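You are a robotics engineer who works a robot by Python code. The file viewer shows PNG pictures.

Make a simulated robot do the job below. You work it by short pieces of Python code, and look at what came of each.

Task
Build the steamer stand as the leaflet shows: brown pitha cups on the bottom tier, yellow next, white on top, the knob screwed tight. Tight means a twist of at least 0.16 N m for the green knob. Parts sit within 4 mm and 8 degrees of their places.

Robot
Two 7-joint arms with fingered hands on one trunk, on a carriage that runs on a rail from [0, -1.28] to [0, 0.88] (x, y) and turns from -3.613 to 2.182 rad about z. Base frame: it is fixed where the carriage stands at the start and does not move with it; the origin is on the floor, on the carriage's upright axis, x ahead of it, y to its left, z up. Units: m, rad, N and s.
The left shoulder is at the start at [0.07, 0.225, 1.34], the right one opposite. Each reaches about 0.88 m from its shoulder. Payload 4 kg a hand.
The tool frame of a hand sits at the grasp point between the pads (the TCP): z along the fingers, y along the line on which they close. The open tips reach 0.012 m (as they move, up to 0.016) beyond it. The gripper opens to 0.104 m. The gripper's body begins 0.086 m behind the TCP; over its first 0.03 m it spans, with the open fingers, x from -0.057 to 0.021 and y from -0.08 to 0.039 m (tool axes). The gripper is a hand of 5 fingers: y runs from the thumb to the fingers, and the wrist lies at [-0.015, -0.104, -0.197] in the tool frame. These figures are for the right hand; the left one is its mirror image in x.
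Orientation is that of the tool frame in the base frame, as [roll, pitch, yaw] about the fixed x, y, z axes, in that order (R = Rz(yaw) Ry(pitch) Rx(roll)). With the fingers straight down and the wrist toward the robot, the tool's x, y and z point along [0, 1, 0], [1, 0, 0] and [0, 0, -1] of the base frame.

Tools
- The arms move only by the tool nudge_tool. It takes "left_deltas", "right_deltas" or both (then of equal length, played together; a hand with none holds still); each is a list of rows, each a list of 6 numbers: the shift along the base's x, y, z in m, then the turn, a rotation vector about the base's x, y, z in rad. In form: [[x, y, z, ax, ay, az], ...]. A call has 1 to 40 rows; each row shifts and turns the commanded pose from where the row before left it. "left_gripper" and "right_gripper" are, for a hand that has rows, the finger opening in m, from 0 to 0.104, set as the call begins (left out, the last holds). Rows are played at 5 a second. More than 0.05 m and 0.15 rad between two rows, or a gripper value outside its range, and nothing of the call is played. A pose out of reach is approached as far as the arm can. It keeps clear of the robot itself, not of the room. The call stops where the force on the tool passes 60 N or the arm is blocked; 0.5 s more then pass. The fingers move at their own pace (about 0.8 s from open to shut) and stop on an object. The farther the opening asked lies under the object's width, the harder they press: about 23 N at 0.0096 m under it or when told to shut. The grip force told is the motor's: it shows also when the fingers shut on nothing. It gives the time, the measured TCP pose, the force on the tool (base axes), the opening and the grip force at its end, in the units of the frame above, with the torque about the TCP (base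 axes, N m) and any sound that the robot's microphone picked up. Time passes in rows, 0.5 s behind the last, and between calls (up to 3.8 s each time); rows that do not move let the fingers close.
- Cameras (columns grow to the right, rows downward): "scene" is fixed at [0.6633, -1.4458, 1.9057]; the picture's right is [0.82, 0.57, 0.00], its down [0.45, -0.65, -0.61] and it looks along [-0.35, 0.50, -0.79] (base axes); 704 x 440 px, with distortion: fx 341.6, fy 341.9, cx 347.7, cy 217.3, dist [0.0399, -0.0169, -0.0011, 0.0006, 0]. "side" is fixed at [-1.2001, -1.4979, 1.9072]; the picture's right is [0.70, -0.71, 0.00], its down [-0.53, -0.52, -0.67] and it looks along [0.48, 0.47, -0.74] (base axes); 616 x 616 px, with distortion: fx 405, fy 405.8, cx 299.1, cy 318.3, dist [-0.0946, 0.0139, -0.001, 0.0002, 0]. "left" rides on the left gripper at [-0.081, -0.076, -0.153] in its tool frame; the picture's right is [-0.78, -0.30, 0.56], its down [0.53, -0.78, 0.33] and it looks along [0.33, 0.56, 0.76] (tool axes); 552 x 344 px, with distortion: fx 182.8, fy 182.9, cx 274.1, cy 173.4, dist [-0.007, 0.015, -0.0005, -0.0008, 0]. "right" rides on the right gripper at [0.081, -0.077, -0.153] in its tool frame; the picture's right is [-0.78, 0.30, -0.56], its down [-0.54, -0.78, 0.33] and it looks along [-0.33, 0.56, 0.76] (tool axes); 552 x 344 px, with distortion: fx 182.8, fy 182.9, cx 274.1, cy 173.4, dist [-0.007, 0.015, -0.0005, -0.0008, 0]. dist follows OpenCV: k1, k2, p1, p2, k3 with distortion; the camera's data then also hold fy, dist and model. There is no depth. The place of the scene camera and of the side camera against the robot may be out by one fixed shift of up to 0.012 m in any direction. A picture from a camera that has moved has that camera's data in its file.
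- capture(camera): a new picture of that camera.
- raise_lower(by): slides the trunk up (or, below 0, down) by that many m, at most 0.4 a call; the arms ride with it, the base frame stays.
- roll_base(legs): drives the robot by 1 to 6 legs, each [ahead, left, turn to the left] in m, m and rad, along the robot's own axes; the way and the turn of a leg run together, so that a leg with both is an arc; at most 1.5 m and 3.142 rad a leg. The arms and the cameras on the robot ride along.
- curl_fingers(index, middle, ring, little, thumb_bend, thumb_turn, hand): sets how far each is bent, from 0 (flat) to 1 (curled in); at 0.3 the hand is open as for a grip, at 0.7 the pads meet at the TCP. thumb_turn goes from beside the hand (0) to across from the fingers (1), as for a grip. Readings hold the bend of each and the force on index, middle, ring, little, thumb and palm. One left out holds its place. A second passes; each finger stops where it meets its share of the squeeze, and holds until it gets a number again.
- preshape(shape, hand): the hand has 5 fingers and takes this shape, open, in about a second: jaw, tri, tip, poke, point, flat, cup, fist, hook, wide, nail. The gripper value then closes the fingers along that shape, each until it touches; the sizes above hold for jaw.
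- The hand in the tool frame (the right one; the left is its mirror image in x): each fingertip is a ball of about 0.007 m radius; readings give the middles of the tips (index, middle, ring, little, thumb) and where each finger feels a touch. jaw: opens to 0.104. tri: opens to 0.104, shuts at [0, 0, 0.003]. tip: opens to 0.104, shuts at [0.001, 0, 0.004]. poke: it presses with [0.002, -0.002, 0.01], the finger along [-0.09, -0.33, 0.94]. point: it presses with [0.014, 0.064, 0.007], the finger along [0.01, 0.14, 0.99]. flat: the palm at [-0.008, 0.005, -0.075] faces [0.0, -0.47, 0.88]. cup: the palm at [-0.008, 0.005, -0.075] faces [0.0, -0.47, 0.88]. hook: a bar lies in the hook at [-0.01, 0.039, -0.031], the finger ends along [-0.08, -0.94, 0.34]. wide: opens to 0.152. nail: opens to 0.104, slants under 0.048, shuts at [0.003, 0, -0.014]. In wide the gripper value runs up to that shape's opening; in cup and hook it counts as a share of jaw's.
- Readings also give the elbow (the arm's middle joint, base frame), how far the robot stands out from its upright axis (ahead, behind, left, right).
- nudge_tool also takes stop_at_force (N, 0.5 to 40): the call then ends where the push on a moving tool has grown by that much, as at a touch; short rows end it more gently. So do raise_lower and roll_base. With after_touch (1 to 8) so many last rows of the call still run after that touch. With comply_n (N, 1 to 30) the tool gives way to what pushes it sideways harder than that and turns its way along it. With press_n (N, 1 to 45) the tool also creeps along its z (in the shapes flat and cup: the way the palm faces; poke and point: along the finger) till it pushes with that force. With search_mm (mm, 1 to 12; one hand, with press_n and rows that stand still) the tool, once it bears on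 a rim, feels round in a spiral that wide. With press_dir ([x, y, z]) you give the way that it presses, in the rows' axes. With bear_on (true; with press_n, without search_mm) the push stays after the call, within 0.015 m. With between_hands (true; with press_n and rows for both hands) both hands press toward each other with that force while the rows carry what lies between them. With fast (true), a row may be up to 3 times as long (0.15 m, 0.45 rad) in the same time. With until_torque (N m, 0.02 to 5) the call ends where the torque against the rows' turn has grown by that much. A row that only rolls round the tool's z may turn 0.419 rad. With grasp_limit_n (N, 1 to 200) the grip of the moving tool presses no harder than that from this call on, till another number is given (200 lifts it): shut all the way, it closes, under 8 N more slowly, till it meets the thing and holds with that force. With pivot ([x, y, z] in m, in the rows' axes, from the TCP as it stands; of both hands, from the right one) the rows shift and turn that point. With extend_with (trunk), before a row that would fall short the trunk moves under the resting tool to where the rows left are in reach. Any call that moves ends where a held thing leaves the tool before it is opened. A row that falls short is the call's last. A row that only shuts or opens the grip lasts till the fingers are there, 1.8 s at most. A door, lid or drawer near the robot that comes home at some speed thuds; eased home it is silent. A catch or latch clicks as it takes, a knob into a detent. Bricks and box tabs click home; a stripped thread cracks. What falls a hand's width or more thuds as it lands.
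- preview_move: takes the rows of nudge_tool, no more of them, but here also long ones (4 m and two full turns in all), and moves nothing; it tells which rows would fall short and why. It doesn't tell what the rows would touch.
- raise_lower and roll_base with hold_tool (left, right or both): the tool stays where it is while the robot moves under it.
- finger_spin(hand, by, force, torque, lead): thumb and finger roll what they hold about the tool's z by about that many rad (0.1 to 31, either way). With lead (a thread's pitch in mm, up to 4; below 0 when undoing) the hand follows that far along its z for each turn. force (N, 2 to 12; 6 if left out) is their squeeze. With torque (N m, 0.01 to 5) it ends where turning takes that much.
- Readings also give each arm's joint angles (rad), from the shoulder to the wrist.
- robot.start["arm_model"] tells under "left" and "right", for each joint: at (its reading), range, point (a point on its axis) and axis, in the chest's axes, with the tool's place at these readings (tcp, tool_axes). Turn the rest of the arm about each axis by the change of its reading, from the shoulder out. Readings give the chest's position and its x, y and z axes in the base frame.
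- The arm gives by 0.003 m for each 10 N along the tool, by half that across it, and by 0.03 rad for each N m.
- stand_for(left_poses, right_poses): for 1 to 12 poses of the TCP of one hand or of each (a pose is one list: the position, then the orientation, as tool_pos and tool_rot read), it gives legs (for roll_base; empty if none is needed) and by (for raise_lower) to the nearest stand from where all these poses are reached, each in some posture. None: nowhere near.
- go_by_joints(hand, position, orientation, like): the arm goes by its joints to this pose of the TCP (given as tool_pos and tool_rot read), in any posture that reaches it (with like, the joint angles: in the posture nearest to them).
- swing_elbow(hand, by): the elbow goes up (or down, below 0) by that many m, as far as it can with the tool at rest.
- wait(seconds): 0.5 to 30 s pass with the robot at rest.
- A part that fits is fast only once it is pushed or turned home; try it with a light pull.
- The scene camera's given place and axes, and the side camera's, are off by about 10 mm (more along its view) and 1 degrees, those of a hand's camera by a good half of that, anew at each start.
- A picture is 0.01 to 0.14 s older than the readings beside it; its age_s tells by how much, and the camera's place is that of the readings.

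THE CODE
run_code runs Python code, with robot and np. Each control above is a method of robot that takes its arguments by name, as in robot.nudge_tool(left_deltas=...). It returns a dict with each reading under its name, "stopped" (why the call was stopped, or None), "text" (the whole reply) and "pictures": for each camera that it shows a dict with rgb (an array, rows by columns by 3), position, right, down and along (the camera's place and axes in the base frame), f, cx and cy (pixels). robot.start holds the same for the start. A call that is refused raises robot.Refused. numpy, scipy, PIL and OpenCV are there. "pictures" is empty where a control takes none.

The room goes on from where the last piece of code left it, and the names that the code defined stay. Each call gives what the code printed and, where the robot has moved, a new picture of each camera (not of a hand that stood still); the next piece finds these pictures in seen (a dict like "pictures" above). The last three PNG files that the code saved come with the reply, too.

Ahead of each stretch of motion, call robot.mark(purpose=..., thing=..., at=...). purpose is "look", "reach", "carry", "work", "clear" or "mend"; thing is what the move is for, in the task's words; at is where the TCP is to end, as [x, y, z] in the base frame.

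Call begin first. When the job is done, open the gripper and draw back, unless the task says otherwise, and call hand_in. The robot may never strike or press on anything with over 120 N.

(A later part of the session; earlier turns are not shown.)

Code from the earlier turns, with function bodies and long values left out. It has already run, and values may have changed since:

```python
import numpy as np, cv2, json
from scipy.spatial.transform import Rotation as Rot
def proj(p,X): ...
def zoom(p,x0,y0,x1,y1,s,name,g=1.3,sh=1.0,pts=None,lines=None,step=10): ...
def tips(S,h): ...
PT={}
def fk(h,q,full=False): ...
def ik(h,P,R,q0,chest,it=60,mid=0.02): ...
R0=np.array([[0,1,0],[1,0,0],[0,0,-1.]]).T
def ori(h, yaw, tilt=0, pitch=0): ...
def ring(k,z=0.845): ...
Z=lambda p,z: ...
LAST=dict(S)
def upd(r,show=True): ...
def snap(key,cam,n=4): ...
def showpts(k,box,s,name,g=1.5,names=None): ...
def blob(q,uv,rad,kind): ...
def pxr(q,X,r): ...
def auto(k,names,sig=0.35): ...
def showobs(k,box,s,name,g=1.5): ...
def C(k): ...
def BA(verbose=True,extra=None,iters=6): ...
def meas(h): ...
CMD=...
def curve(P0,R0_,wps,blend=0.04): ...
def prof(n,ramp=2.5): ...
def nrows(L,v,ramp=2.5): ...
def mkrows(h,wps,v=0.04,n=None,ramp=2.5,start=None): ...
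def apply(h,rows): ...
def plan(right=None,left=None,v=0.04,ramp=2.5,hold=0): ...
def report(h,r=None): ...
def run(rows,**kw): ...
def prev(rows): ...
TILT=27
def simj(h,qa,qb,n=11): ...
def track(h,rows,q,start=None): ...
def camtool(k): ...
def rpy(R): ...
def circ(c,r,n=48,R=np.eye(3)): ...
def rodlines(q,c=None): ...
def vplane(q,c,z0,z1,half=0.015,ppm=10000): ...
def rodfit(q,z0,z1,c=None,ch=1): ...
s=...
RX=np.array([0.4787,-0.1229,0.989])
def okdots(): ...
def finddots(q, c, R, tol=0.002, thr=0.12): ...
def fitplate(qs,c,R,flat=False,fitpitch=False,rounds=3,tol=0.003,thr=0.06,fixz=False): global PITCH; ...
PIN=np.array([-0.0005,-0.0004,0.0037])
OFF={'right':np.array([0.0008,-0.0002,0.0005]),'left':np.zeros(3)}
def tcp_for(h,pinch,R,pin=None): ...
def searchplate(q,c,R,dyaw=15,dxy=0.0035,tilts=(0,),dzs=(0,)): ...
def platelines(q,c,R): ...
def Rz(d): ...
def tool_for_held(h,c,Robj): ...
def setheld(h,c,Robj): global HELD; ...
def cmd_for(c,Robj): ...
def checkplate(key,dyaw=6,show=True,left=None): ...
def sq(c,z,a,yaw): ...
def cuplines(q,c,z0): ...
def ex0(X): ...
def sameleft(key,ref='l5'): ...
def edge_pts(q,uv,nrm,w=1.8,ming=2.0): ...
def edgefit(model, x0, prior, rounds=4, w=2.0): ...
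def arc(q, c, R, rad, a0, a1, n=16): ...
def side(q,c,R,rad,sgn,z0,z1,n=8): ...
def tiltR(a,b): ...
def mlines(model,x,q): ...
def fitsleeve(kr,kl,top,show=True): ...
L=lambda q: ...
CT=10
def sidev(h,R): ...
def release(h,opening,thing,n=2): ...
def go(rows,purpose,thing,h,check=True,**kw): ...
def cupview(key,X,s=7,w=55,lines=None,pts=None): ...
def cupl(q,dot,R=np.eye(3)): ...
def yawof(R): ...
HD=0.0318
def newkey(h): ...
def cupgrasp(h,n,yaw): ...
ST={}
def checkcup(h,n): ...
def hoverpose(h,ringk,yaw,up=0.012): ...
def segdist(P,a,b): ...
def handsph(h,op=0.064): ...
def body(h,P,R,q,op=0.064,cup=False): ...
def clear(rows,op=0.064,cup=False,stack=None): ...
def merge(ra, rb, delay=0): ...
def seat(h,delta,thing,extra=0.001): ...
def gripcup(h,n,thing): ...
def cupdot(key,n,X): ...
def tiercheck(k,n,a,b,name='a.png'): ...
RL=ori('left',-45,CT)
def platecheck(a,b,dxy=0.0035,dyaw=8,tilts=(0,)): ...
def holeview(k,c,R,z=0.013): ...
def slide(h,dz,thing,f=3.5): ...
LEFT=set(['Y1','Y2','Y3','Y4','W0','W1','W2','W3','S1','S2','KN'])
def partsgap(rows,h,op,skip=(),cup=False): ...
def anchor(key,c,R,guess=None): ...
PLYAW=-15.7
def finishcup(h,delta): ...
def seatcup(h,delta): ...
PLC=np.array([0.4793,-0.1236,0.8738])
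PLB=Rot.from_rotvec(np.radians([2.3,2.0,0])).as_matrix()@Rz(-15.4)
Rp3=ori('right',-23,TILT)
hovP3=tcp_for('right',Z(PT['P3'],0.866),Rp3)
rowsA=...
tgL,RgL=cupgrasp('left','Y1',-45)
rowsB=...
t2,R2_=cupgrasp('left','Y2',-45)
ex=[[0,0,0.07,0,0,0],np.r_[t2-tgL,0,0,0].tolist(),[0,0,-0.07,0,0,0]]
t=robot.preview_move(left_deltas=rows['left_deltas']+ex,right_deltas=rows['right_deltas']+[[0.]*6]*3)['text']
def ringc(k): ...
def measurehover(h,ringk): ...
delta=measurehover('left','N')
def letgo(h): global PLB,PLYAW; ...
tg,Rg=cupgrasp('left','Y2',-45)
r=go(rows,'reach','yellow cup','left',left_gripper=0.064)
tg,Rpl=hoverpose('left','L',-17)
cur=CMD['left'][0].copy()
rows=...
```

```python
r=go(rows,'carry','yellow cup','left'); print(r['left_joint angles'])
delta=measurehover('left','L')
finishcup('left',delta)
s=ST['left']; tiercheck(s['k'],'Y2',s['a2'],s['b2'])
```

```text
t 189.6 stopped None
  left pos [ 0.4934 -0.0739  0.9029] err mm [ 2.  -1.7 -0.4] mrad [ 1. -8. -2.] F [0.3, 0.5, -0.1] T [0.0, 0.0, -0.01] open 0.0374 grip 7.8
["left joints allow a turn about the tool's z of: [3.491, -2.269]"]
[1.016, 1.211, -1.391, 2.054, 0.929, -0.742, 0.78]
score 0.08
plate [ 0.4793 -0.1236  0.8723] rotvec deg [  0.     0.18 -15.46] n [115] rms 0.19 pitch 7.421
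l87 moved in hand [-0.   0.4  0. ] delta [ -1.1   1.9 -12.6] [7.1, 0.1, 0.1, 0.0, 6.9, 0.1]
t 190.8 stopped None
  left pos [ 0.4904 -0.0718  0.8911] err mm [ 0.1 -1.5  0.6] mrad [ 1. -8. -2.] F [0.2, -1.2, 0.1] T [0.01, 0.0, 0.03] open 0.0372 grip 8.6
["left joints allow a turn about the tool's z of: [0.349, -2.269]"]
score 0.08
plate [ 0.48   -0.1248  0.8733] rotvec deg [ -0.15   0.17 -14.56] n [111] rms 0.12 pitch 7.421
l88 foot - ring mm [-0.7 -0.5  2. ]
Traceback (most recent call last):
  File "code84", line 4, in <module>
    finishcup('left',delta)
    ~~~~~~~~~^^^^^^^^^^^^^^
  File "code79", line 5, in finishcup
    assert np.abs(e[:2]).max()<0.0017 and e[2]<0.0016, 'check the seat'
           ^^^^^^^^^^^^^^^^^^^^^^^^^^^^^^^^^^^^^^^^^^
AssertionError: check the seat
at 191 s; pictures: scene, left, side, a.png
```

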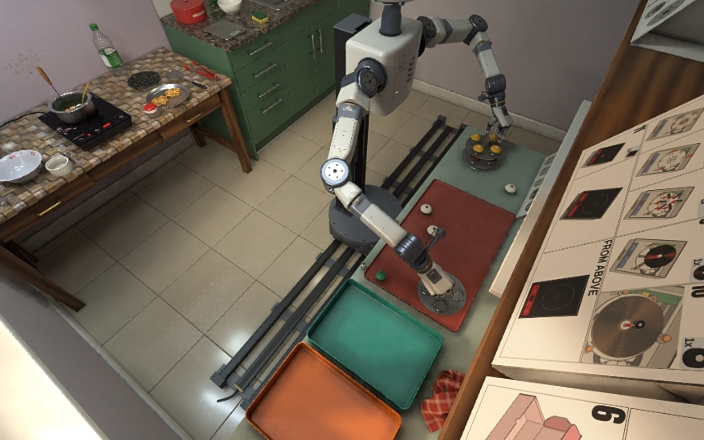

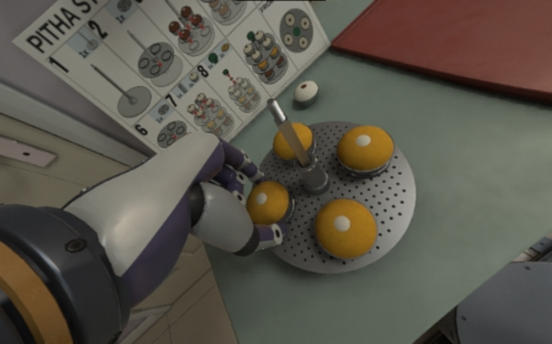

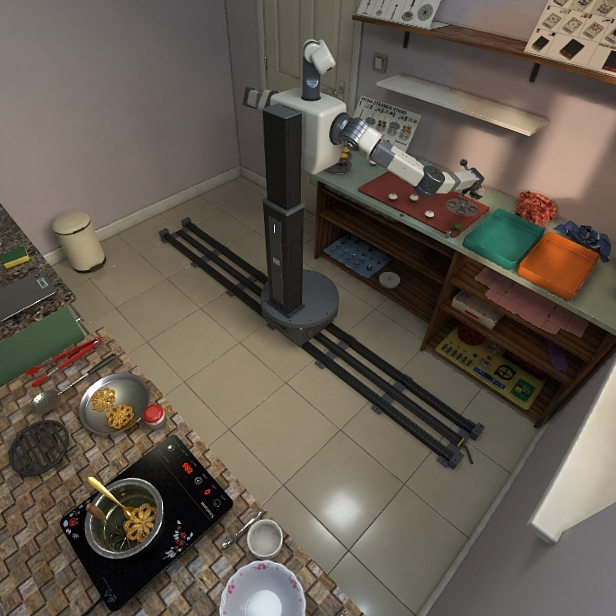

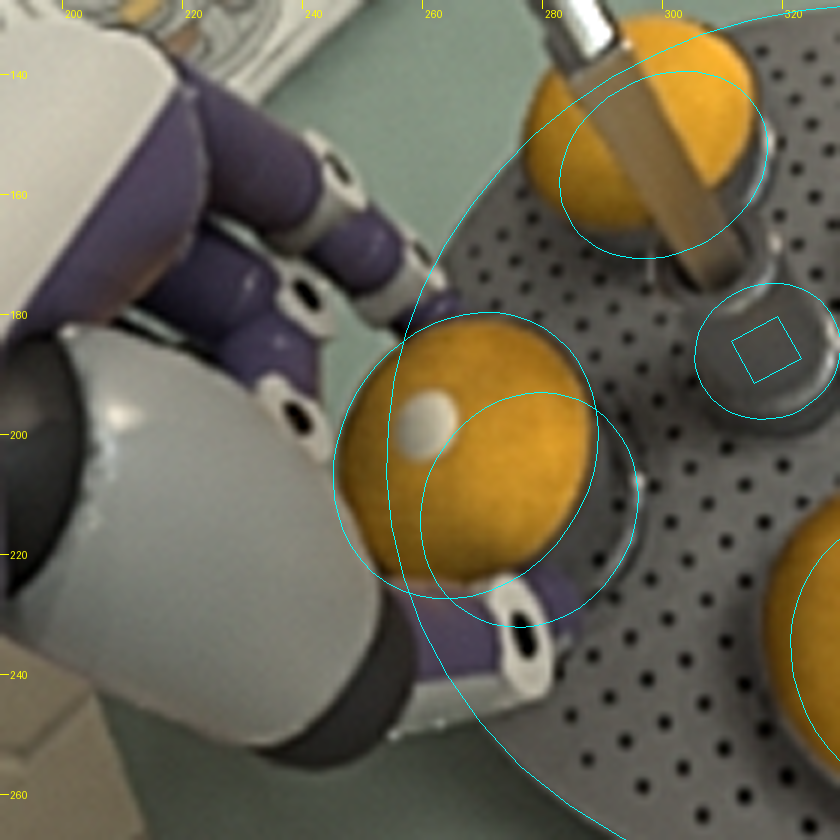

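```python
r=go({'left_deltas':[[0.0004,0.0003,-0.0016,0,0,0]]},'carry','yellow cup','left',check=False)
letgo('left'); s=ST['left']; tiercheck(s['k'],'Y2',s['a2'],s['b2'])
```

```text
t 191.5 stopped None
  left pos [ 0.4914 -0.0713  0.892 ] err mm [ 0.7 -1.3  3.1] mrad [ 1. -8. -2.] F [-0.7, -2.9, 0.9] T [0.02, 0.04, 0.0] open 0.0376 grip 8.4
["left joints allow a turn about the tool's z of: [0.349, -2.443]"]
t 193.0 stopped None
  left pos [ 0.4922 -0.0695  0.8896] err mm [1.5 0.5 0.7] mrad [ 1. -8. -2.] F [-0.4, -0.1, 0.1] T [-0.02, -0.02, 0.0] open 0.065 grip 0.1
["left joints allow a turn about the tool's z of: [0.349, -2.443]"]
score 0.057
plate [ 0.4806 -0.1246  0.8749] rotvec deg [ -0.15   0.23 -14.41] n [109] rms 0.09 pitch 7.421
l89 after release: dot - ring mm [-0.1 -0.5  0. ] [0.0, 0.0, 0.0, 0.0, 0.0, 0.0]
  (dot by brightness)
F None
L [ 0.  -0.5]
N [ 0.4 -0.3]
R [0.3 1.2]
at 193 s; pictures: scene, left, side, b.png, a.png
```

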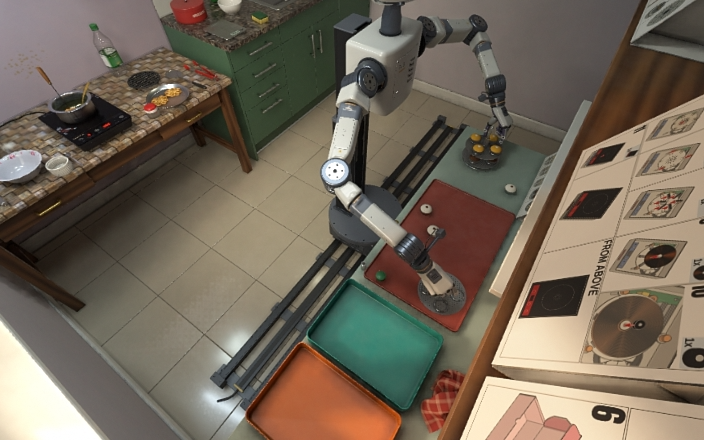

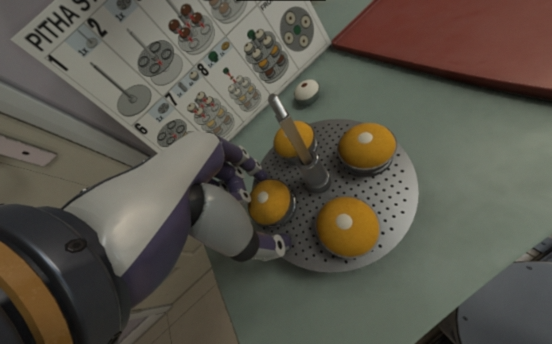

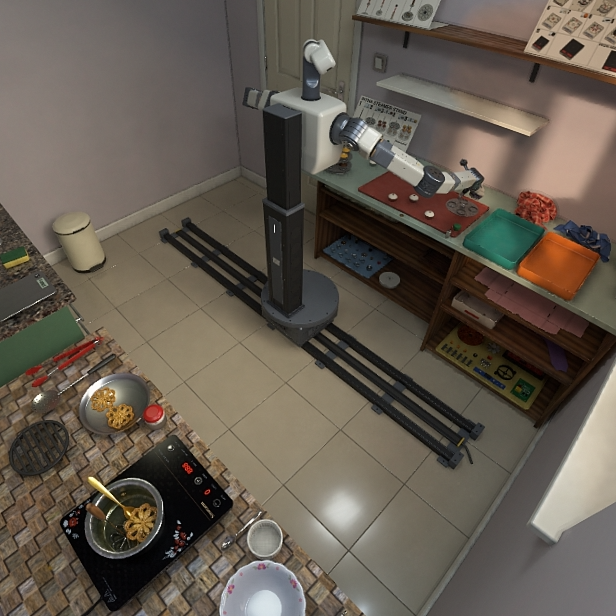

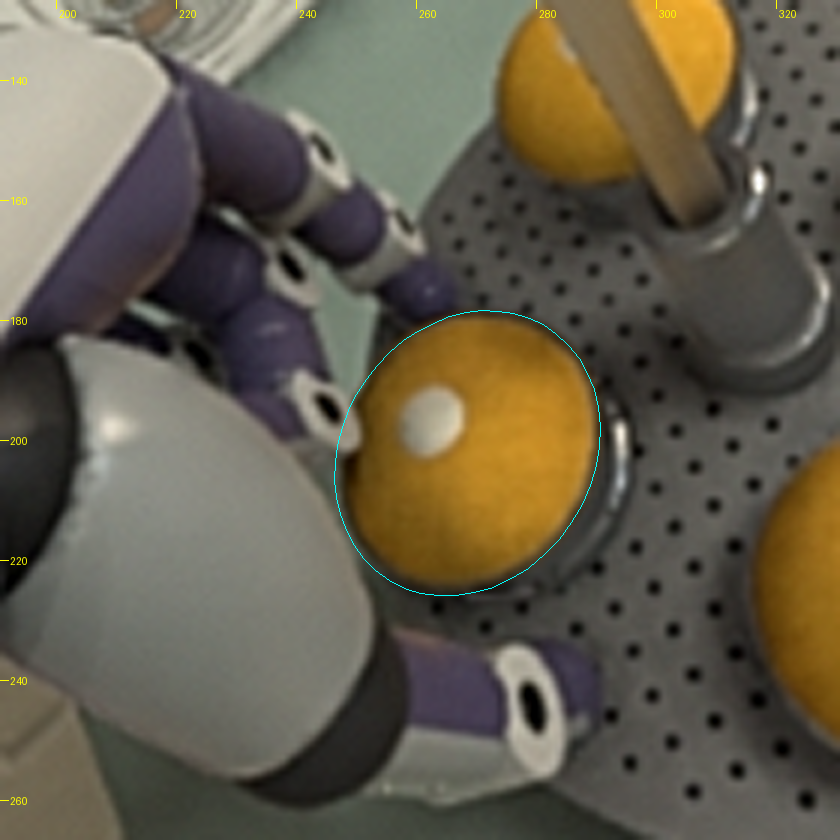

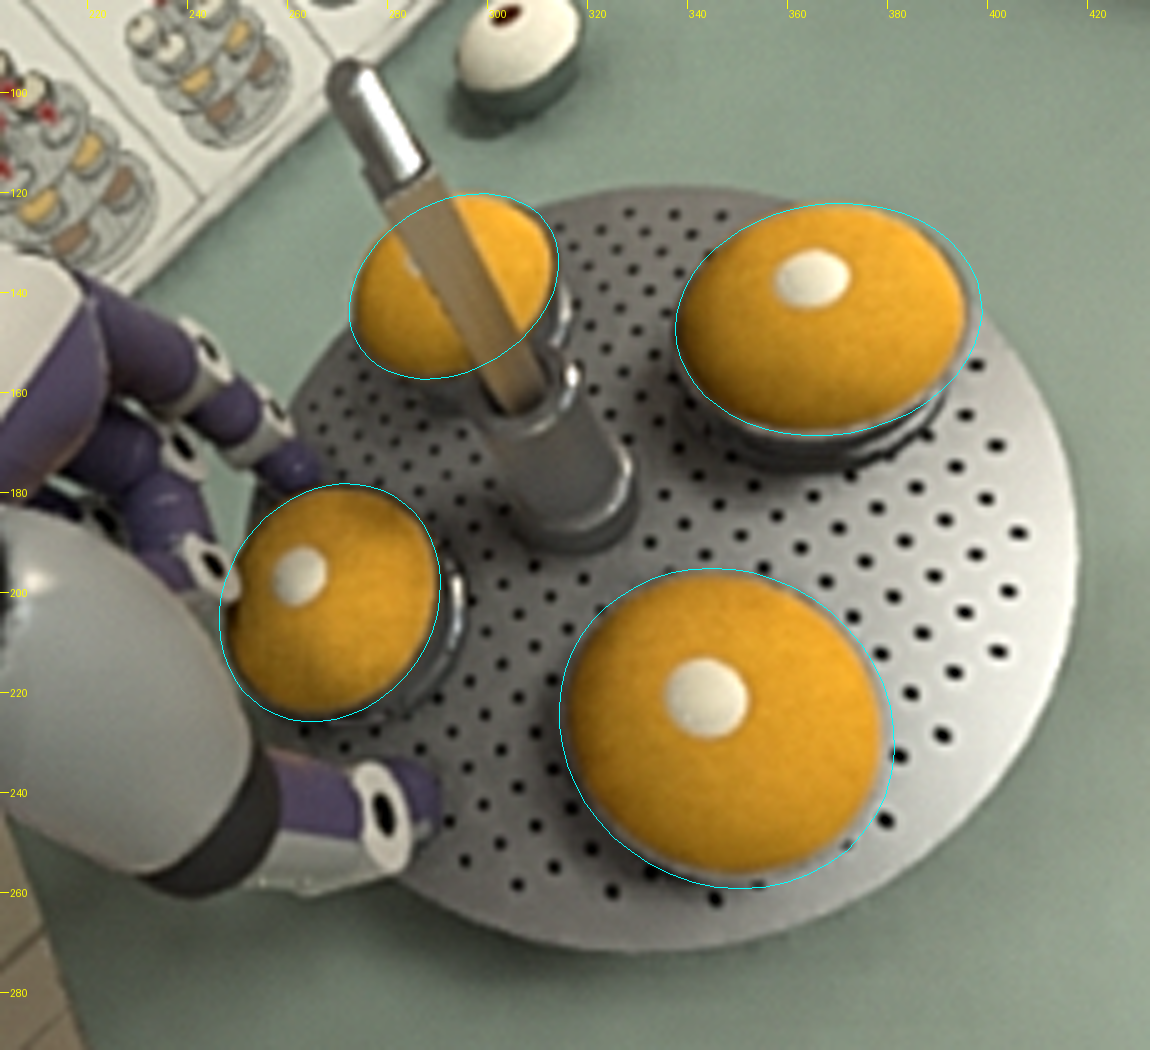

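```python
k=newkey('right'); snap(k,'right'); p,R=camtool(k)
a3,b3=searchplate(C(k),Z(PT['P3'],0.8068),Rz(22.3),dyaw=4); a3,b3=fitplate([C(k)],a3,b3,tol=0.002)
rel=a3-p; pin=Rp3@PIN; mv=np.r_[rel[:2]-pin[:2],rel[2]+0.0141]; print(mv)
assert abs(yawof(b3)-22)<4 and np.abs(mv[:2]).max()<0.005
tgR=CMD['right'][0]+mv
cur=CMD['left'][0].copy(); PL=np.array([0.45,0.06,0.995])
rowsL=plan(left=[(cur+[0,0.002,0.05],None,0.02),(PL,RL)],v=0.03,ramp=3)
rowsR=plan(right=[(tgR,Rp3)],v=0.014,ramp=2)
rows=merge(rowsL,rowsR,len(rowsL['left_deltas'])-len(rowsR['right_deltas'])); clear(rows)
r=go(rows,'reach','third steamer plate','right',right_gripper=0.040)
k,p,R,a3,b3=platecheck(a3,b3)
kl0=newkey('left'); snap(kl0,'left',10)
al,bl=searchplate(C(kl0),np.array([0.4798,-0.124,0.872]),Rz(-14.4),dyaw=3); al,bl=fitplate([C(kl0)],al,bl,tol=0.002)
for z0,z1 in[(0.945,0.957),(0.957,0.969)]: az_,l_,r_,s_,e_=rodfit(C(kl0),z0,z1); print(round(az_,1),'rod lateral',round((l_+r_)/2,2),round(r_-l_,2),round(e_,2))
u=proj(C(kl0),Z(RX,0.92))[0]; zoom(C(kl0),u[0]-60,u[1]-60,u[0]+70,u[1]+75,7,'b.png',g=1.5,lines=[proj(C(kl0),np.array([Z(RX,0.93),Z(RX,0.99)]))],step=20);
```

```text
score 0.089
plate [ 0.6265 -0.8332  0.8059] rotvec deg [ 0.31  0.06 22.19] n [132] rms 0.1 pitch 7.421
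[-0.00246953 -0.00196514 -0.04890991]
  right rod gap 0.653 row 7 part 23 | end gap 0.653 | min joint margin 0.92 end q [ 0.6  1.  -0.7  1.   1.7 -0.6  0.1] elbow [ 0.19 -0.81  1.09]
  left rod gap 0.044 row 0 part 4 | end gap 0.137 | min joint margin 0.43 end q [ 1.2  1.5 -1.3  1.9  2.  -0.9 -0.6] elbow [0.11 0.26 1.23]
  arm-arm gap 0.671 row 0 of 10
t 195.5 stopped None
  right pos [ 0.6245 -0.8363  0.8229] err mm [ 1.1 -0.1  4. ] mrad [ 4. -0.  0.] F [-0.7, 0.7, -0.1] T [0.0, -0.03, 0.03] open 0.0377 grip 0.1
  left pos [0.4496 0.0609 0.995 ] err mm [-0.4  0.9  0. ] mrad [-1. -9.  3.] F [-0.1, 0.4, -0.3] T [-0.05, -0.03, 0.04] open 0.065 grip 0.1
["left joints allow a turn about the tool's z of: [2.618, -3.142]", "right joints allow a turn about the tool's z of: [0.0, -0.698]"]
score 0.094
plate [ 0.6262 -0.8319  0.8067] rotvec deg [ 0.2   0.1  22.25] n [124] rms 0.16 pitch 7.421
r91 hub vs pinch mm [  0.8   0.4 -11.2] in tool [-0.005   0.0001  0.014 ] [0.0, 0.1, 0.0, 0.0, 0.0, 0.1]
score 0.029
plate [ 0.4794 -0.1238  0.8719] rotvec deg [  0.26   0.31 -14.36] n [58] rms 0.13 pitch 7.421
-58.3 rod lateral -0.2 10.33 0.55
-58.3 rod lateral -0.44 10.07 0.29
at 195 s; pictures: scene, right, left, side, a.png, b.png
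```

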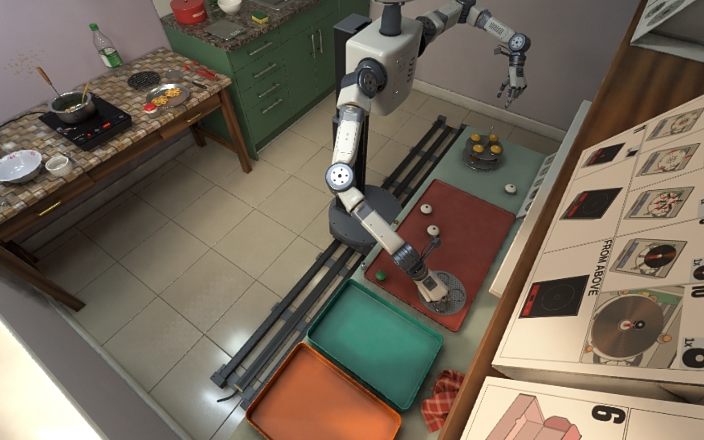

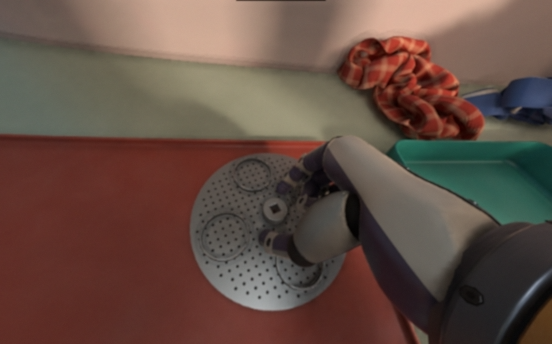

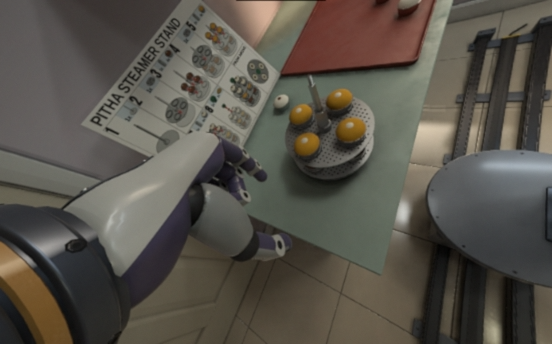

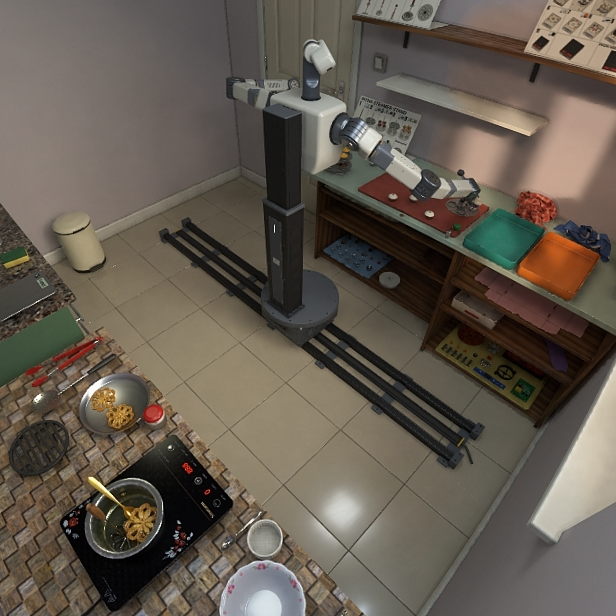

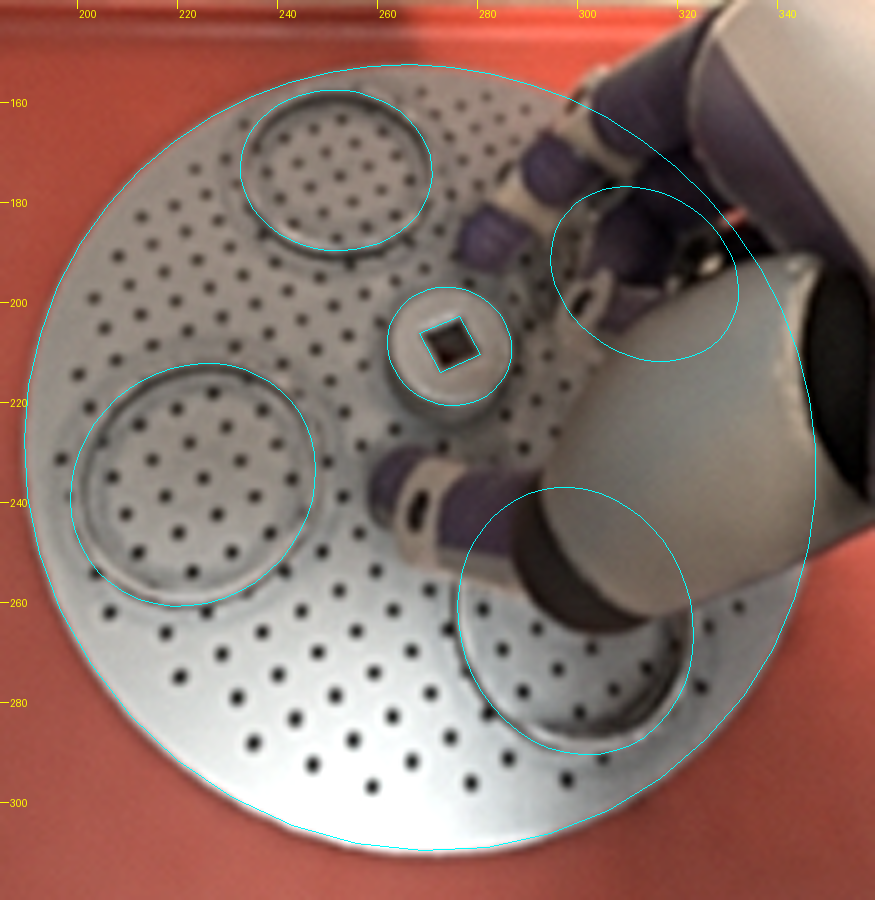

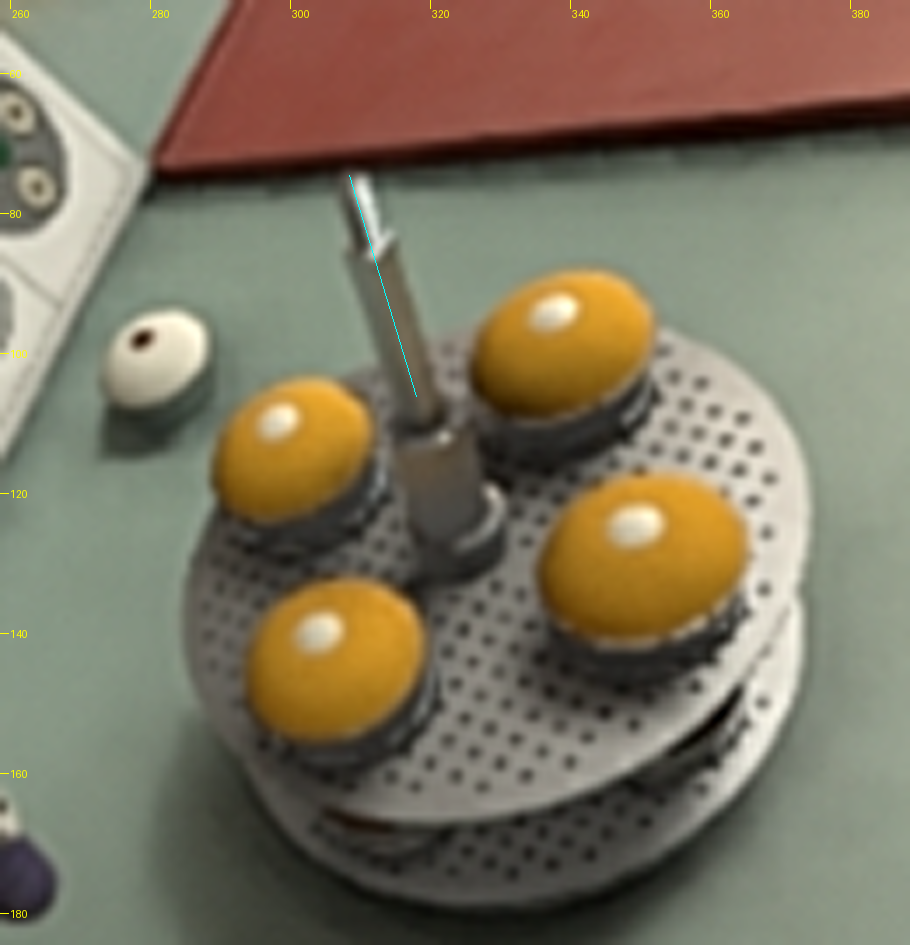

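```python
rodlat=-0.35; az=np.radians(az_); rt=np.array([np.sin(az),-np.cos(az),0]); fw=np.array([np.cos(az),np.sin(az),0])
robot.mark(purpose='reach',thing='third steamer plate',at=(CMD['right'][0]-[0,0,0.001]).tolist())
r=run({'right_deltas':[[0.0003,0.0003,-0.001,0,0,0],[0.]*6,[0.]*6]},right_gripper=0.014); print(r.get('right_touch'))
k,p,R,a3,b3=platecheck(a3,b3,dyaw=10)
assert LAST['right_finger forces'][0]>6 and LAST['right_finger forces'][4]>6
b3=b3@Rz(-90); HELD=(R.T@(a3-p),R.T@b3); OFF['right']=np.array([0.0005,0.0002,0.0012])
tg,Rt=tool_for_held('right',Z(RX,1.005),Rz(-14.5+1.5)); print('hand yaw',yawof(Rt@R0.T))
cur=CMD['right'][0].copy()
rows=plan(right=[(cur+[0,0,0.095],None,0.045),((0.53,-0.34,1.03),Rt,0.07),(tg+[0,0,0.006],Rt,0.01),(tg,Rt)],v=0.038,ramp=3); clear(rows,0.025)
r=go(rows,'carry','third steamer plate','right'); print(r.get('right_touch'))
k=newkey('right'); snap(k,'right'); p,R=camtool(k)
k,p,R,c,RR=platecheck(p+R@HELD[0],R@HELD[1],dxy=0.002,dyaw=9,tilts=(-3,0,3)); kr=k
kl=newkey('left'); snap(kl,'left',8); sameleft(kl,kl0)
cl,Rl=searchplate(C(kl),c+[0.001,-0.0005,-0.003],RR,dyaw=1,dxy=0.003); cl,Rl=fitplate([C(kl)],cl,Rl,tol=0.002)
c_t=c+(meas('right')[0]-p)
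for nm,cc in(('held/left',cl),('seated/left',al),('held/right',c),('held/right by tool reading',c_t)): print(nm,'lat',round((cc-RX)@rt*1000,2),'depth',round((cc-RX)@fw*1000,2),'z',round(cc[2],4))
u=proj(C(kl),c)[0]; zoom(C(kl),u[0]-70,u[1]-50,u[0]+90,u[1]+130,5,'b.png',g=1.6,lines=platelines(C(kl),cl,Rl),step=20);
```

```text
t 196.6 stopped None
  right pos [ 0.6256 -0.835   0.8199] err mm [1.9 0.9 2. ] mrad [ 4. -0.  0.] F [-0.3, 0.7, 0.3] T [0.04, 0.0, -0.03] open 0.0207 grip 18.8
["right joints allow a turn about the tool's z of: [0.0, -0.698]"]
[[0.0015, 0.0118, 0.0042], None, None, None, [0.0011, -0.0115, 0.003]]
score 0.093
plate [ 0.6264 -0.8318  0.8067] rotvec deg [ 0.26  0.1  23.59] n [131] rms 0.12 pitch 7.421
r93 hub vs pinch mm [  0.8   1.2 -10.3] in tool [-0.0039 -0.0002  0.0135] [19.9, 0.0, 0.0, 0.0, 19.8, 0.0]
hand yaw 30.39547012609664
  right rod gap 0.017 row 25 part 0 | end gap 0.017 | min joint margin 0.54 end q [ 1.1  0.1 -1.2  1.7  0.8 -1.2  1. ] elbow [ 0.37 -0.56  1.08]
  arm-arm gap 0.137 row 25 of 26
t 202.2 stopped None
  right pos [ 0.4818 -0.1259  1.0206] err mm [ 2.1 -0.6  2.9] mrad [-1.  1. -4.] F [0.2, -0.2, -1.2] T [0.02, -0.02, 0.02] open 0.0199 grip 14.1
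["right joints allow a turn about the tool's z of: [2.094, -2.443]"]
[[0.0008, 0.0116, 0.0041], None, None, None, [0.0008, -0.0117, 0.0042]]
score 0.089
plate [ 0.481 -0.122  1.005] rotvec deg [ -1.18   0.5  -14.28] n [132] rms 0.12 pitch 7.421
r95 hub vs pinch mm [ -0.6   1.1 -11.1] in tool [-0.0044 -0.0004  0.0141] [11.8, 0.1, 0.1, 0.0, 11.8, 0.0]
score 0.071
plate [ 0.4814 -0.1231  1.0029] rotvec deg [ -1.25   0.22 -14.48] n [144] rms 0.1 pitch 7.421
held/left lat -2.18 depth 1.64 z 1.0029
seated/left lat -0.11 depth 1.08 z 0.8719
held/right lat -2.42 depth 0.47 z 1.005
held/right by tool reading lat -0.8 depth 1.69 z 1.006
at 202 s; pictures: scene, right, side, a.png, b.png
```

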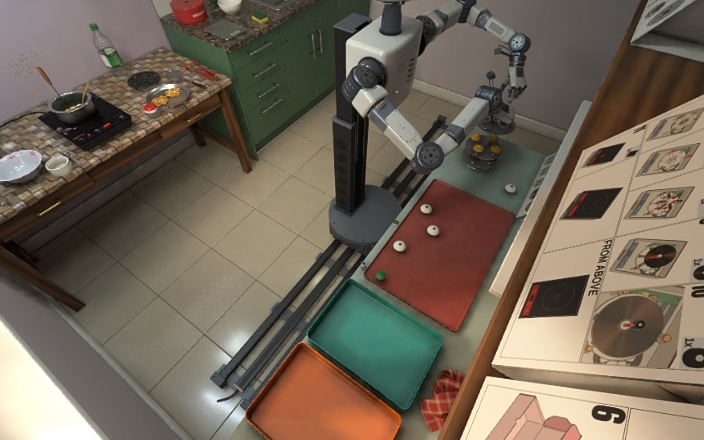

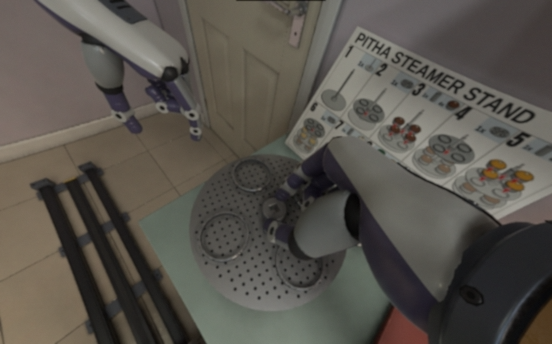

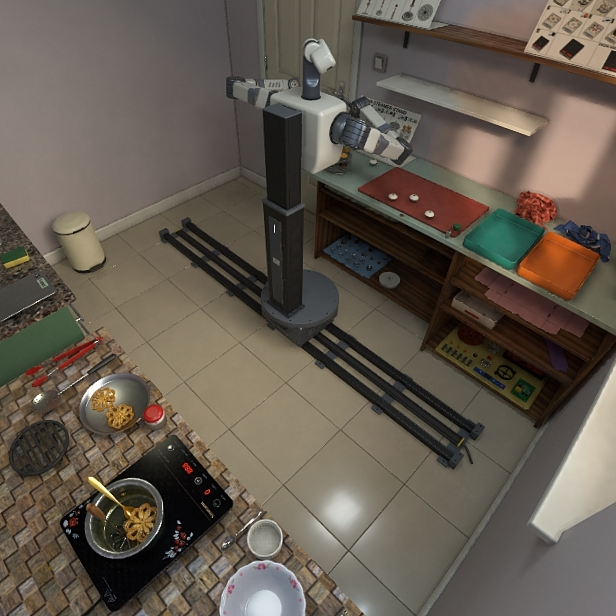

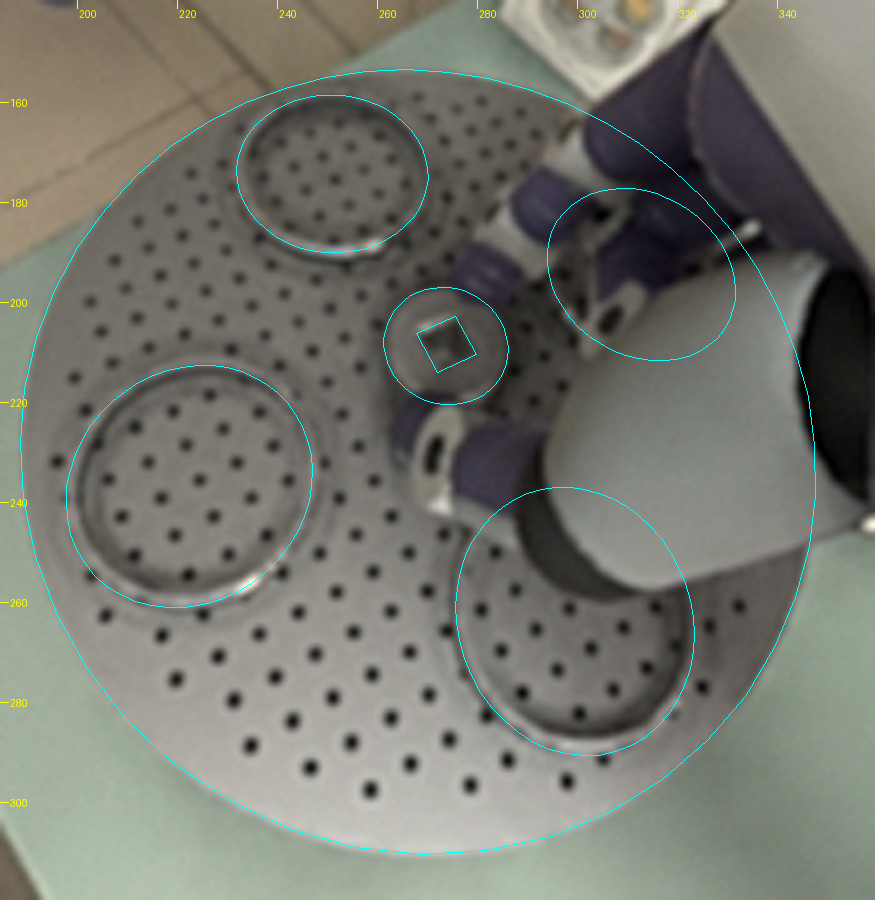

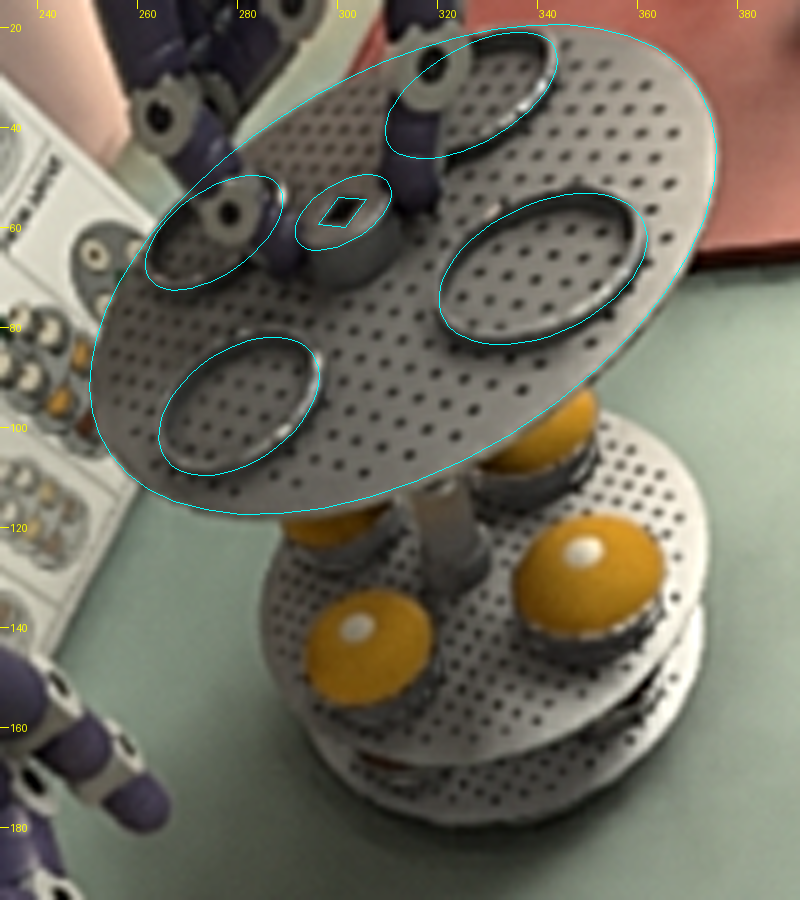

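```python
setheld('right', Z(RX,c[2])-0.0018*rt+0.0002*fw, RR)
a_=cmd_for(Z(RX,0.997),Rz(-15)); b_=cmd_for(Z(RX,0.958),Rz(-15))
print(a_[0]-CMD['right'][0], b_[0])
rows={'right_deltas':mkrows('right',[a_],n=3,ramp=1)+mkrows('right',[b_],n=9,ramp=0.5,start=a_)}
r=go(rows,'carry','third plate','right',check=False,stop_at_force=3.5)
print(LAST['right_force on the tool'] if 'right_force on the tool' in LAST else [k for k in LAST if 'force' in k], LAST['right_finger forces'])
P,R=meas('right'); print('plate now',P-OFF['right']+R@HELD[0])
```

```text
[-0.00182096 -0.00100915 -0.00806024] [ 0.47784221 -0.12632302  0.97059302]
t 205.1 stopped None
  right pos [ 0.4808 -0.1274  0.9732] err mm [ 3.  -1.1  2.6] mrad [0. 1. 3.] F [0.4, -0.1, -2.6] T [0.02, -0.01, -0.03] open 0.0202 grip 13.7
["right joints allow a turn about the tool's z of: [2.094, -2.443]"]
['left_force', 'left_finger_force', 'left_finger forces', 'right_force', 'right_finger_force', 'right_finger forces', 'left_mean force', 'right_mean force'] [10.8, 0.1, 0.1, 0.1, 10.2, 0.0]
plate now [ 0.48113269 -0.12417112  0.95940688]
at 205 s; pictures: scene, right, side
```

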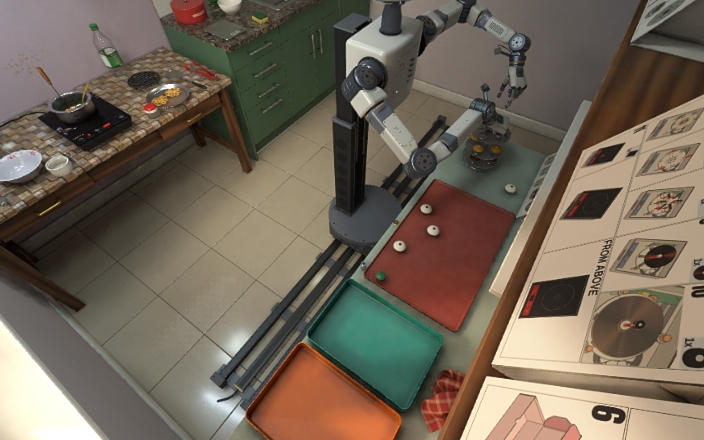

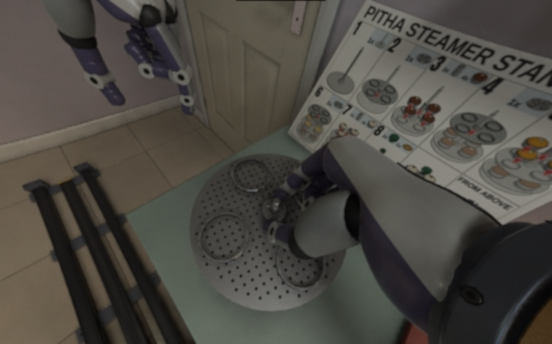

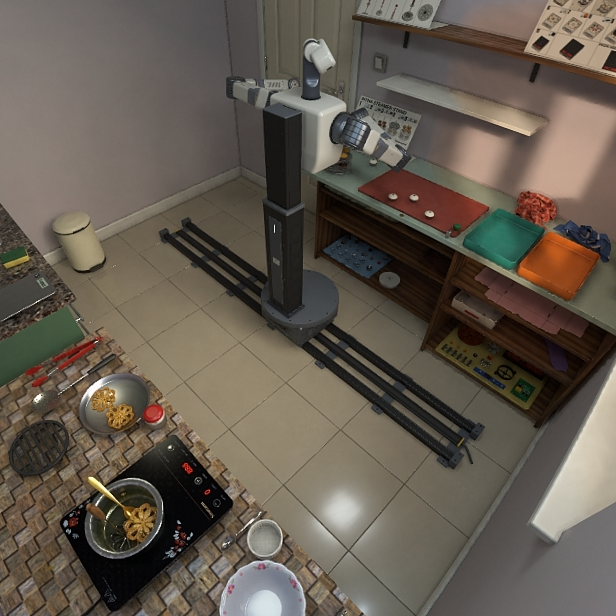

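```python
k,p,R,a,b=platecheck(Z(RX,0.959),Rz(-15),dxy=0.0035,dyaw=5,tilts=(-2,0,2))
```

```text
score 0.096
plate [ 0.478  -0.1241  0.9595] rotvec deg [  0.41  -0.92 -13.82] n [133] rms 0.12 pitch 7.421
r97 hub vs pinch mm [ -0.5   1.4 -11.2] in tool [-0.0044 -0.0003  0.0143] [10.8, 0.1, 0.1, 0.1, 10.2, 0.0]
at 205 s; pictures: a.png
```

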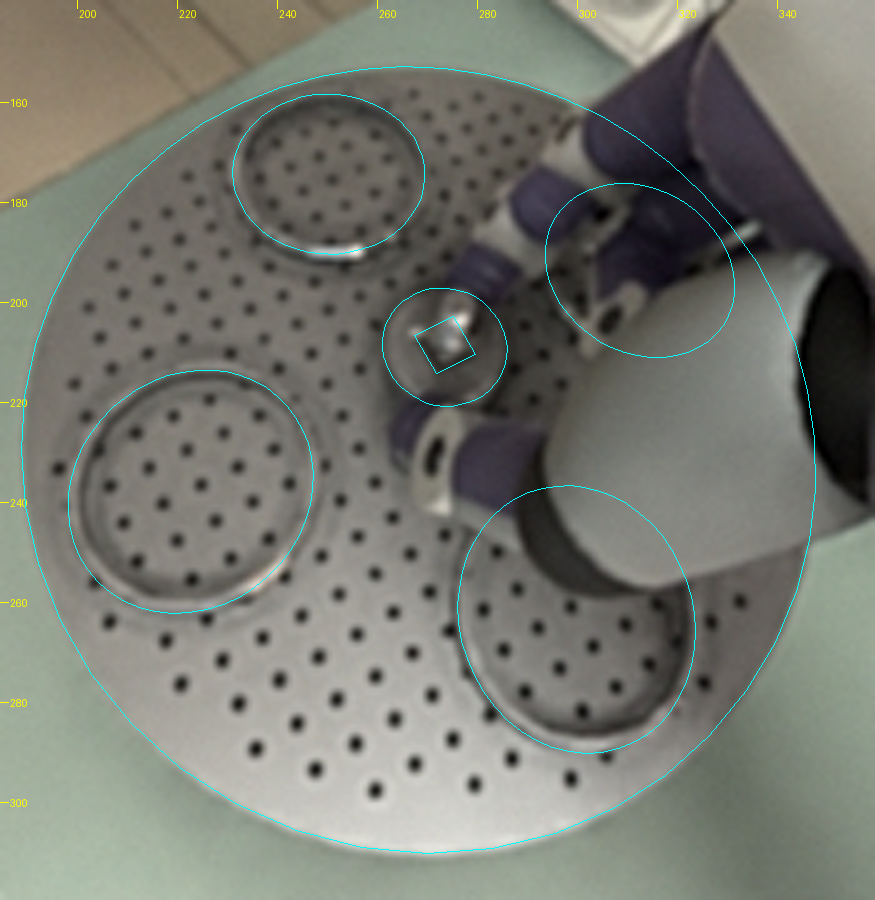

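```python
r=slide('right',-0.0355,'third plate')
k,p,R,a,b=platecheck(Z(RX,0.9255),b,dxy=0.002,dyaw=3,tilts=(-2,0,2))
```

```text
t 207.5 stopped stopped in row 8 (right hand): the force on the tool changed by as much as was asked; the commanded pose now lies on the row's line, as far along as the tool got
  right pos [ 0.4808 -0.1269  0.9422] err mm [ 3.  -0.6  7.1] mrad [0. 1. 3.] F [0.9, 0.1, -0.2] T [-0.01, 0.04, 0.01] open 0.0201 grip 15.3
["right joints allow a turn about the tool's z of: [1.745, -2.269]", "stopped in row 8 (right hand): the force on the tool changed by as much as was asked; the commanded pose now lies on the row's line, as far along as the tool got"]
score 0.087
plate [ 0.4801 -0.1232  0.928 ] rotvec deg [ -0.1    0.19 -15.36] n [134] rms 0.17 pitch 7.421
r98 hub vs pinch mm [ -1.1   1.3 -10.7] in tool [-0.004  -0.0009  0.0139] [13.6, 0.1, 0.1, 0.1, 13.4, 0.0]
at 208 s; pictures: scene, right, side, a.png
```

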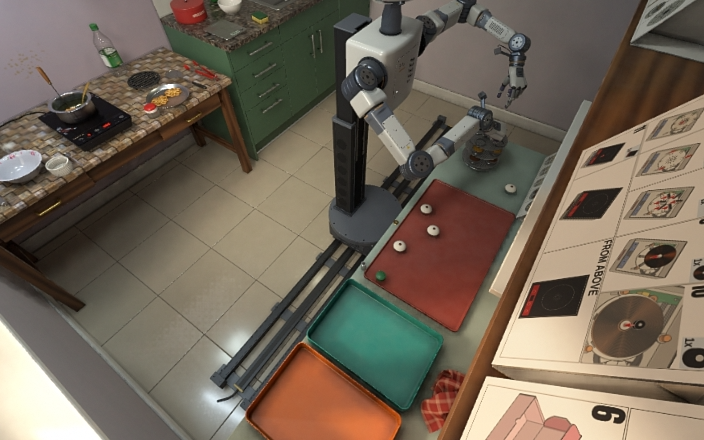

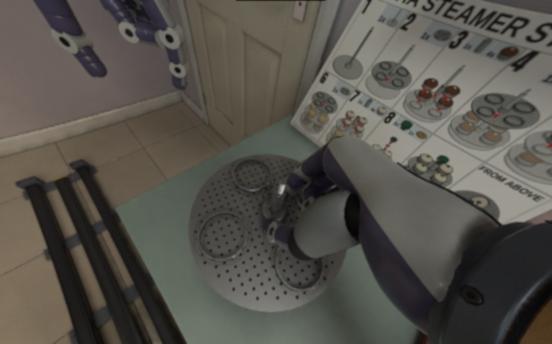

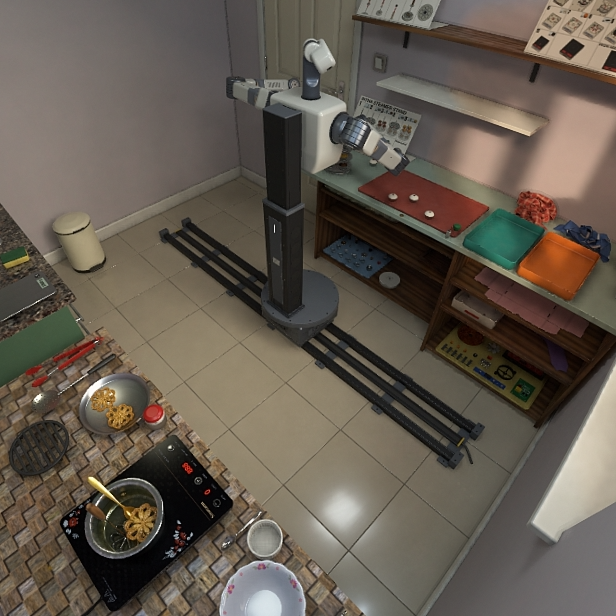

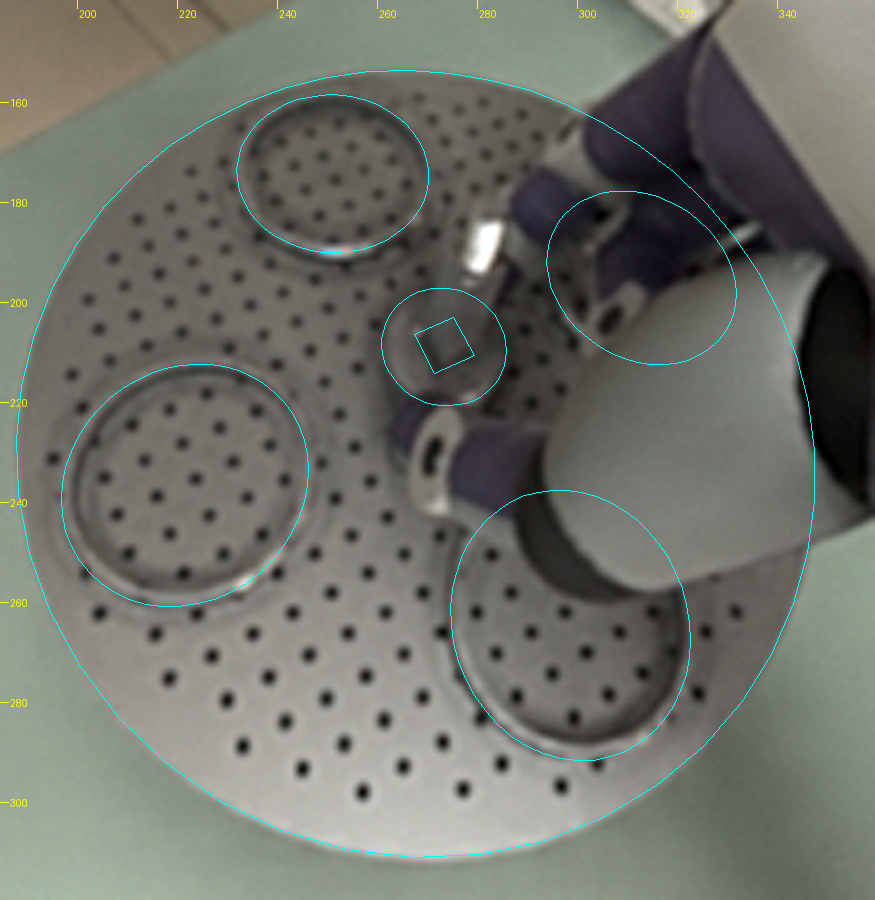

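```python
release('right',0.036,'third plate')
k,p,R,a,b=platecheck(a,b,dxy=0.002,dyaw=3,tilts=(-2,0,2))
kl=newkey('left'); snap(kl,'left'); sameleft(kl,'l96')
al,bl=searchplate(C(kl),a-[0,0,0.002],b,dyaw=3,dxy=0.003,tilts=(-2,0,2),dzs=(-0.002,0,0.002)); al,bl=fitplate([C(kl)],al,bl,tol=0.002)
u=proj(C(kl),al)[0]; zoom(C(kl),u[0]-110,u[1]-80,u[0]+110,u[1]+110,5,'b.png',g=1.6,lines=platelines(C(kl),al,bl),step=20)
```

```text
t 208.9 stopped None
  right pos [ 0.4809 -0.1271  0.942 ] err mm [ 3.1 -0.8  1. ] mrad [0. 1. 3.] F [0.6, -0.1, -1.5] T [0.01, 0.03, -0.03] open 0.0383 grip 0.0
["right joints allow a turn about the tool's z of: [1.745, -2.269]"]
score 0.099
plate [ 0.4803 -0.1231  0.9279] rotvec deg [  0.08   0.23 -15.43] n [129] rms 0.16 pitch 7.421
r99 hub vs pinch mm [ -1.1   1.5 -10.6] in tool [-0.0038 -0.0008  0.0139] [0.1, 0.0, 0.1, 0.1, 0.0, 0.1]
score 0.064
plate [ 0.4796 -0.124   0.9238] rotvec deg [  0.13   0.22 -15.51] n [126] rms 0.13 pitch 7.421
at 209 s; pictures: scene, right, side, a.png, b.png
```

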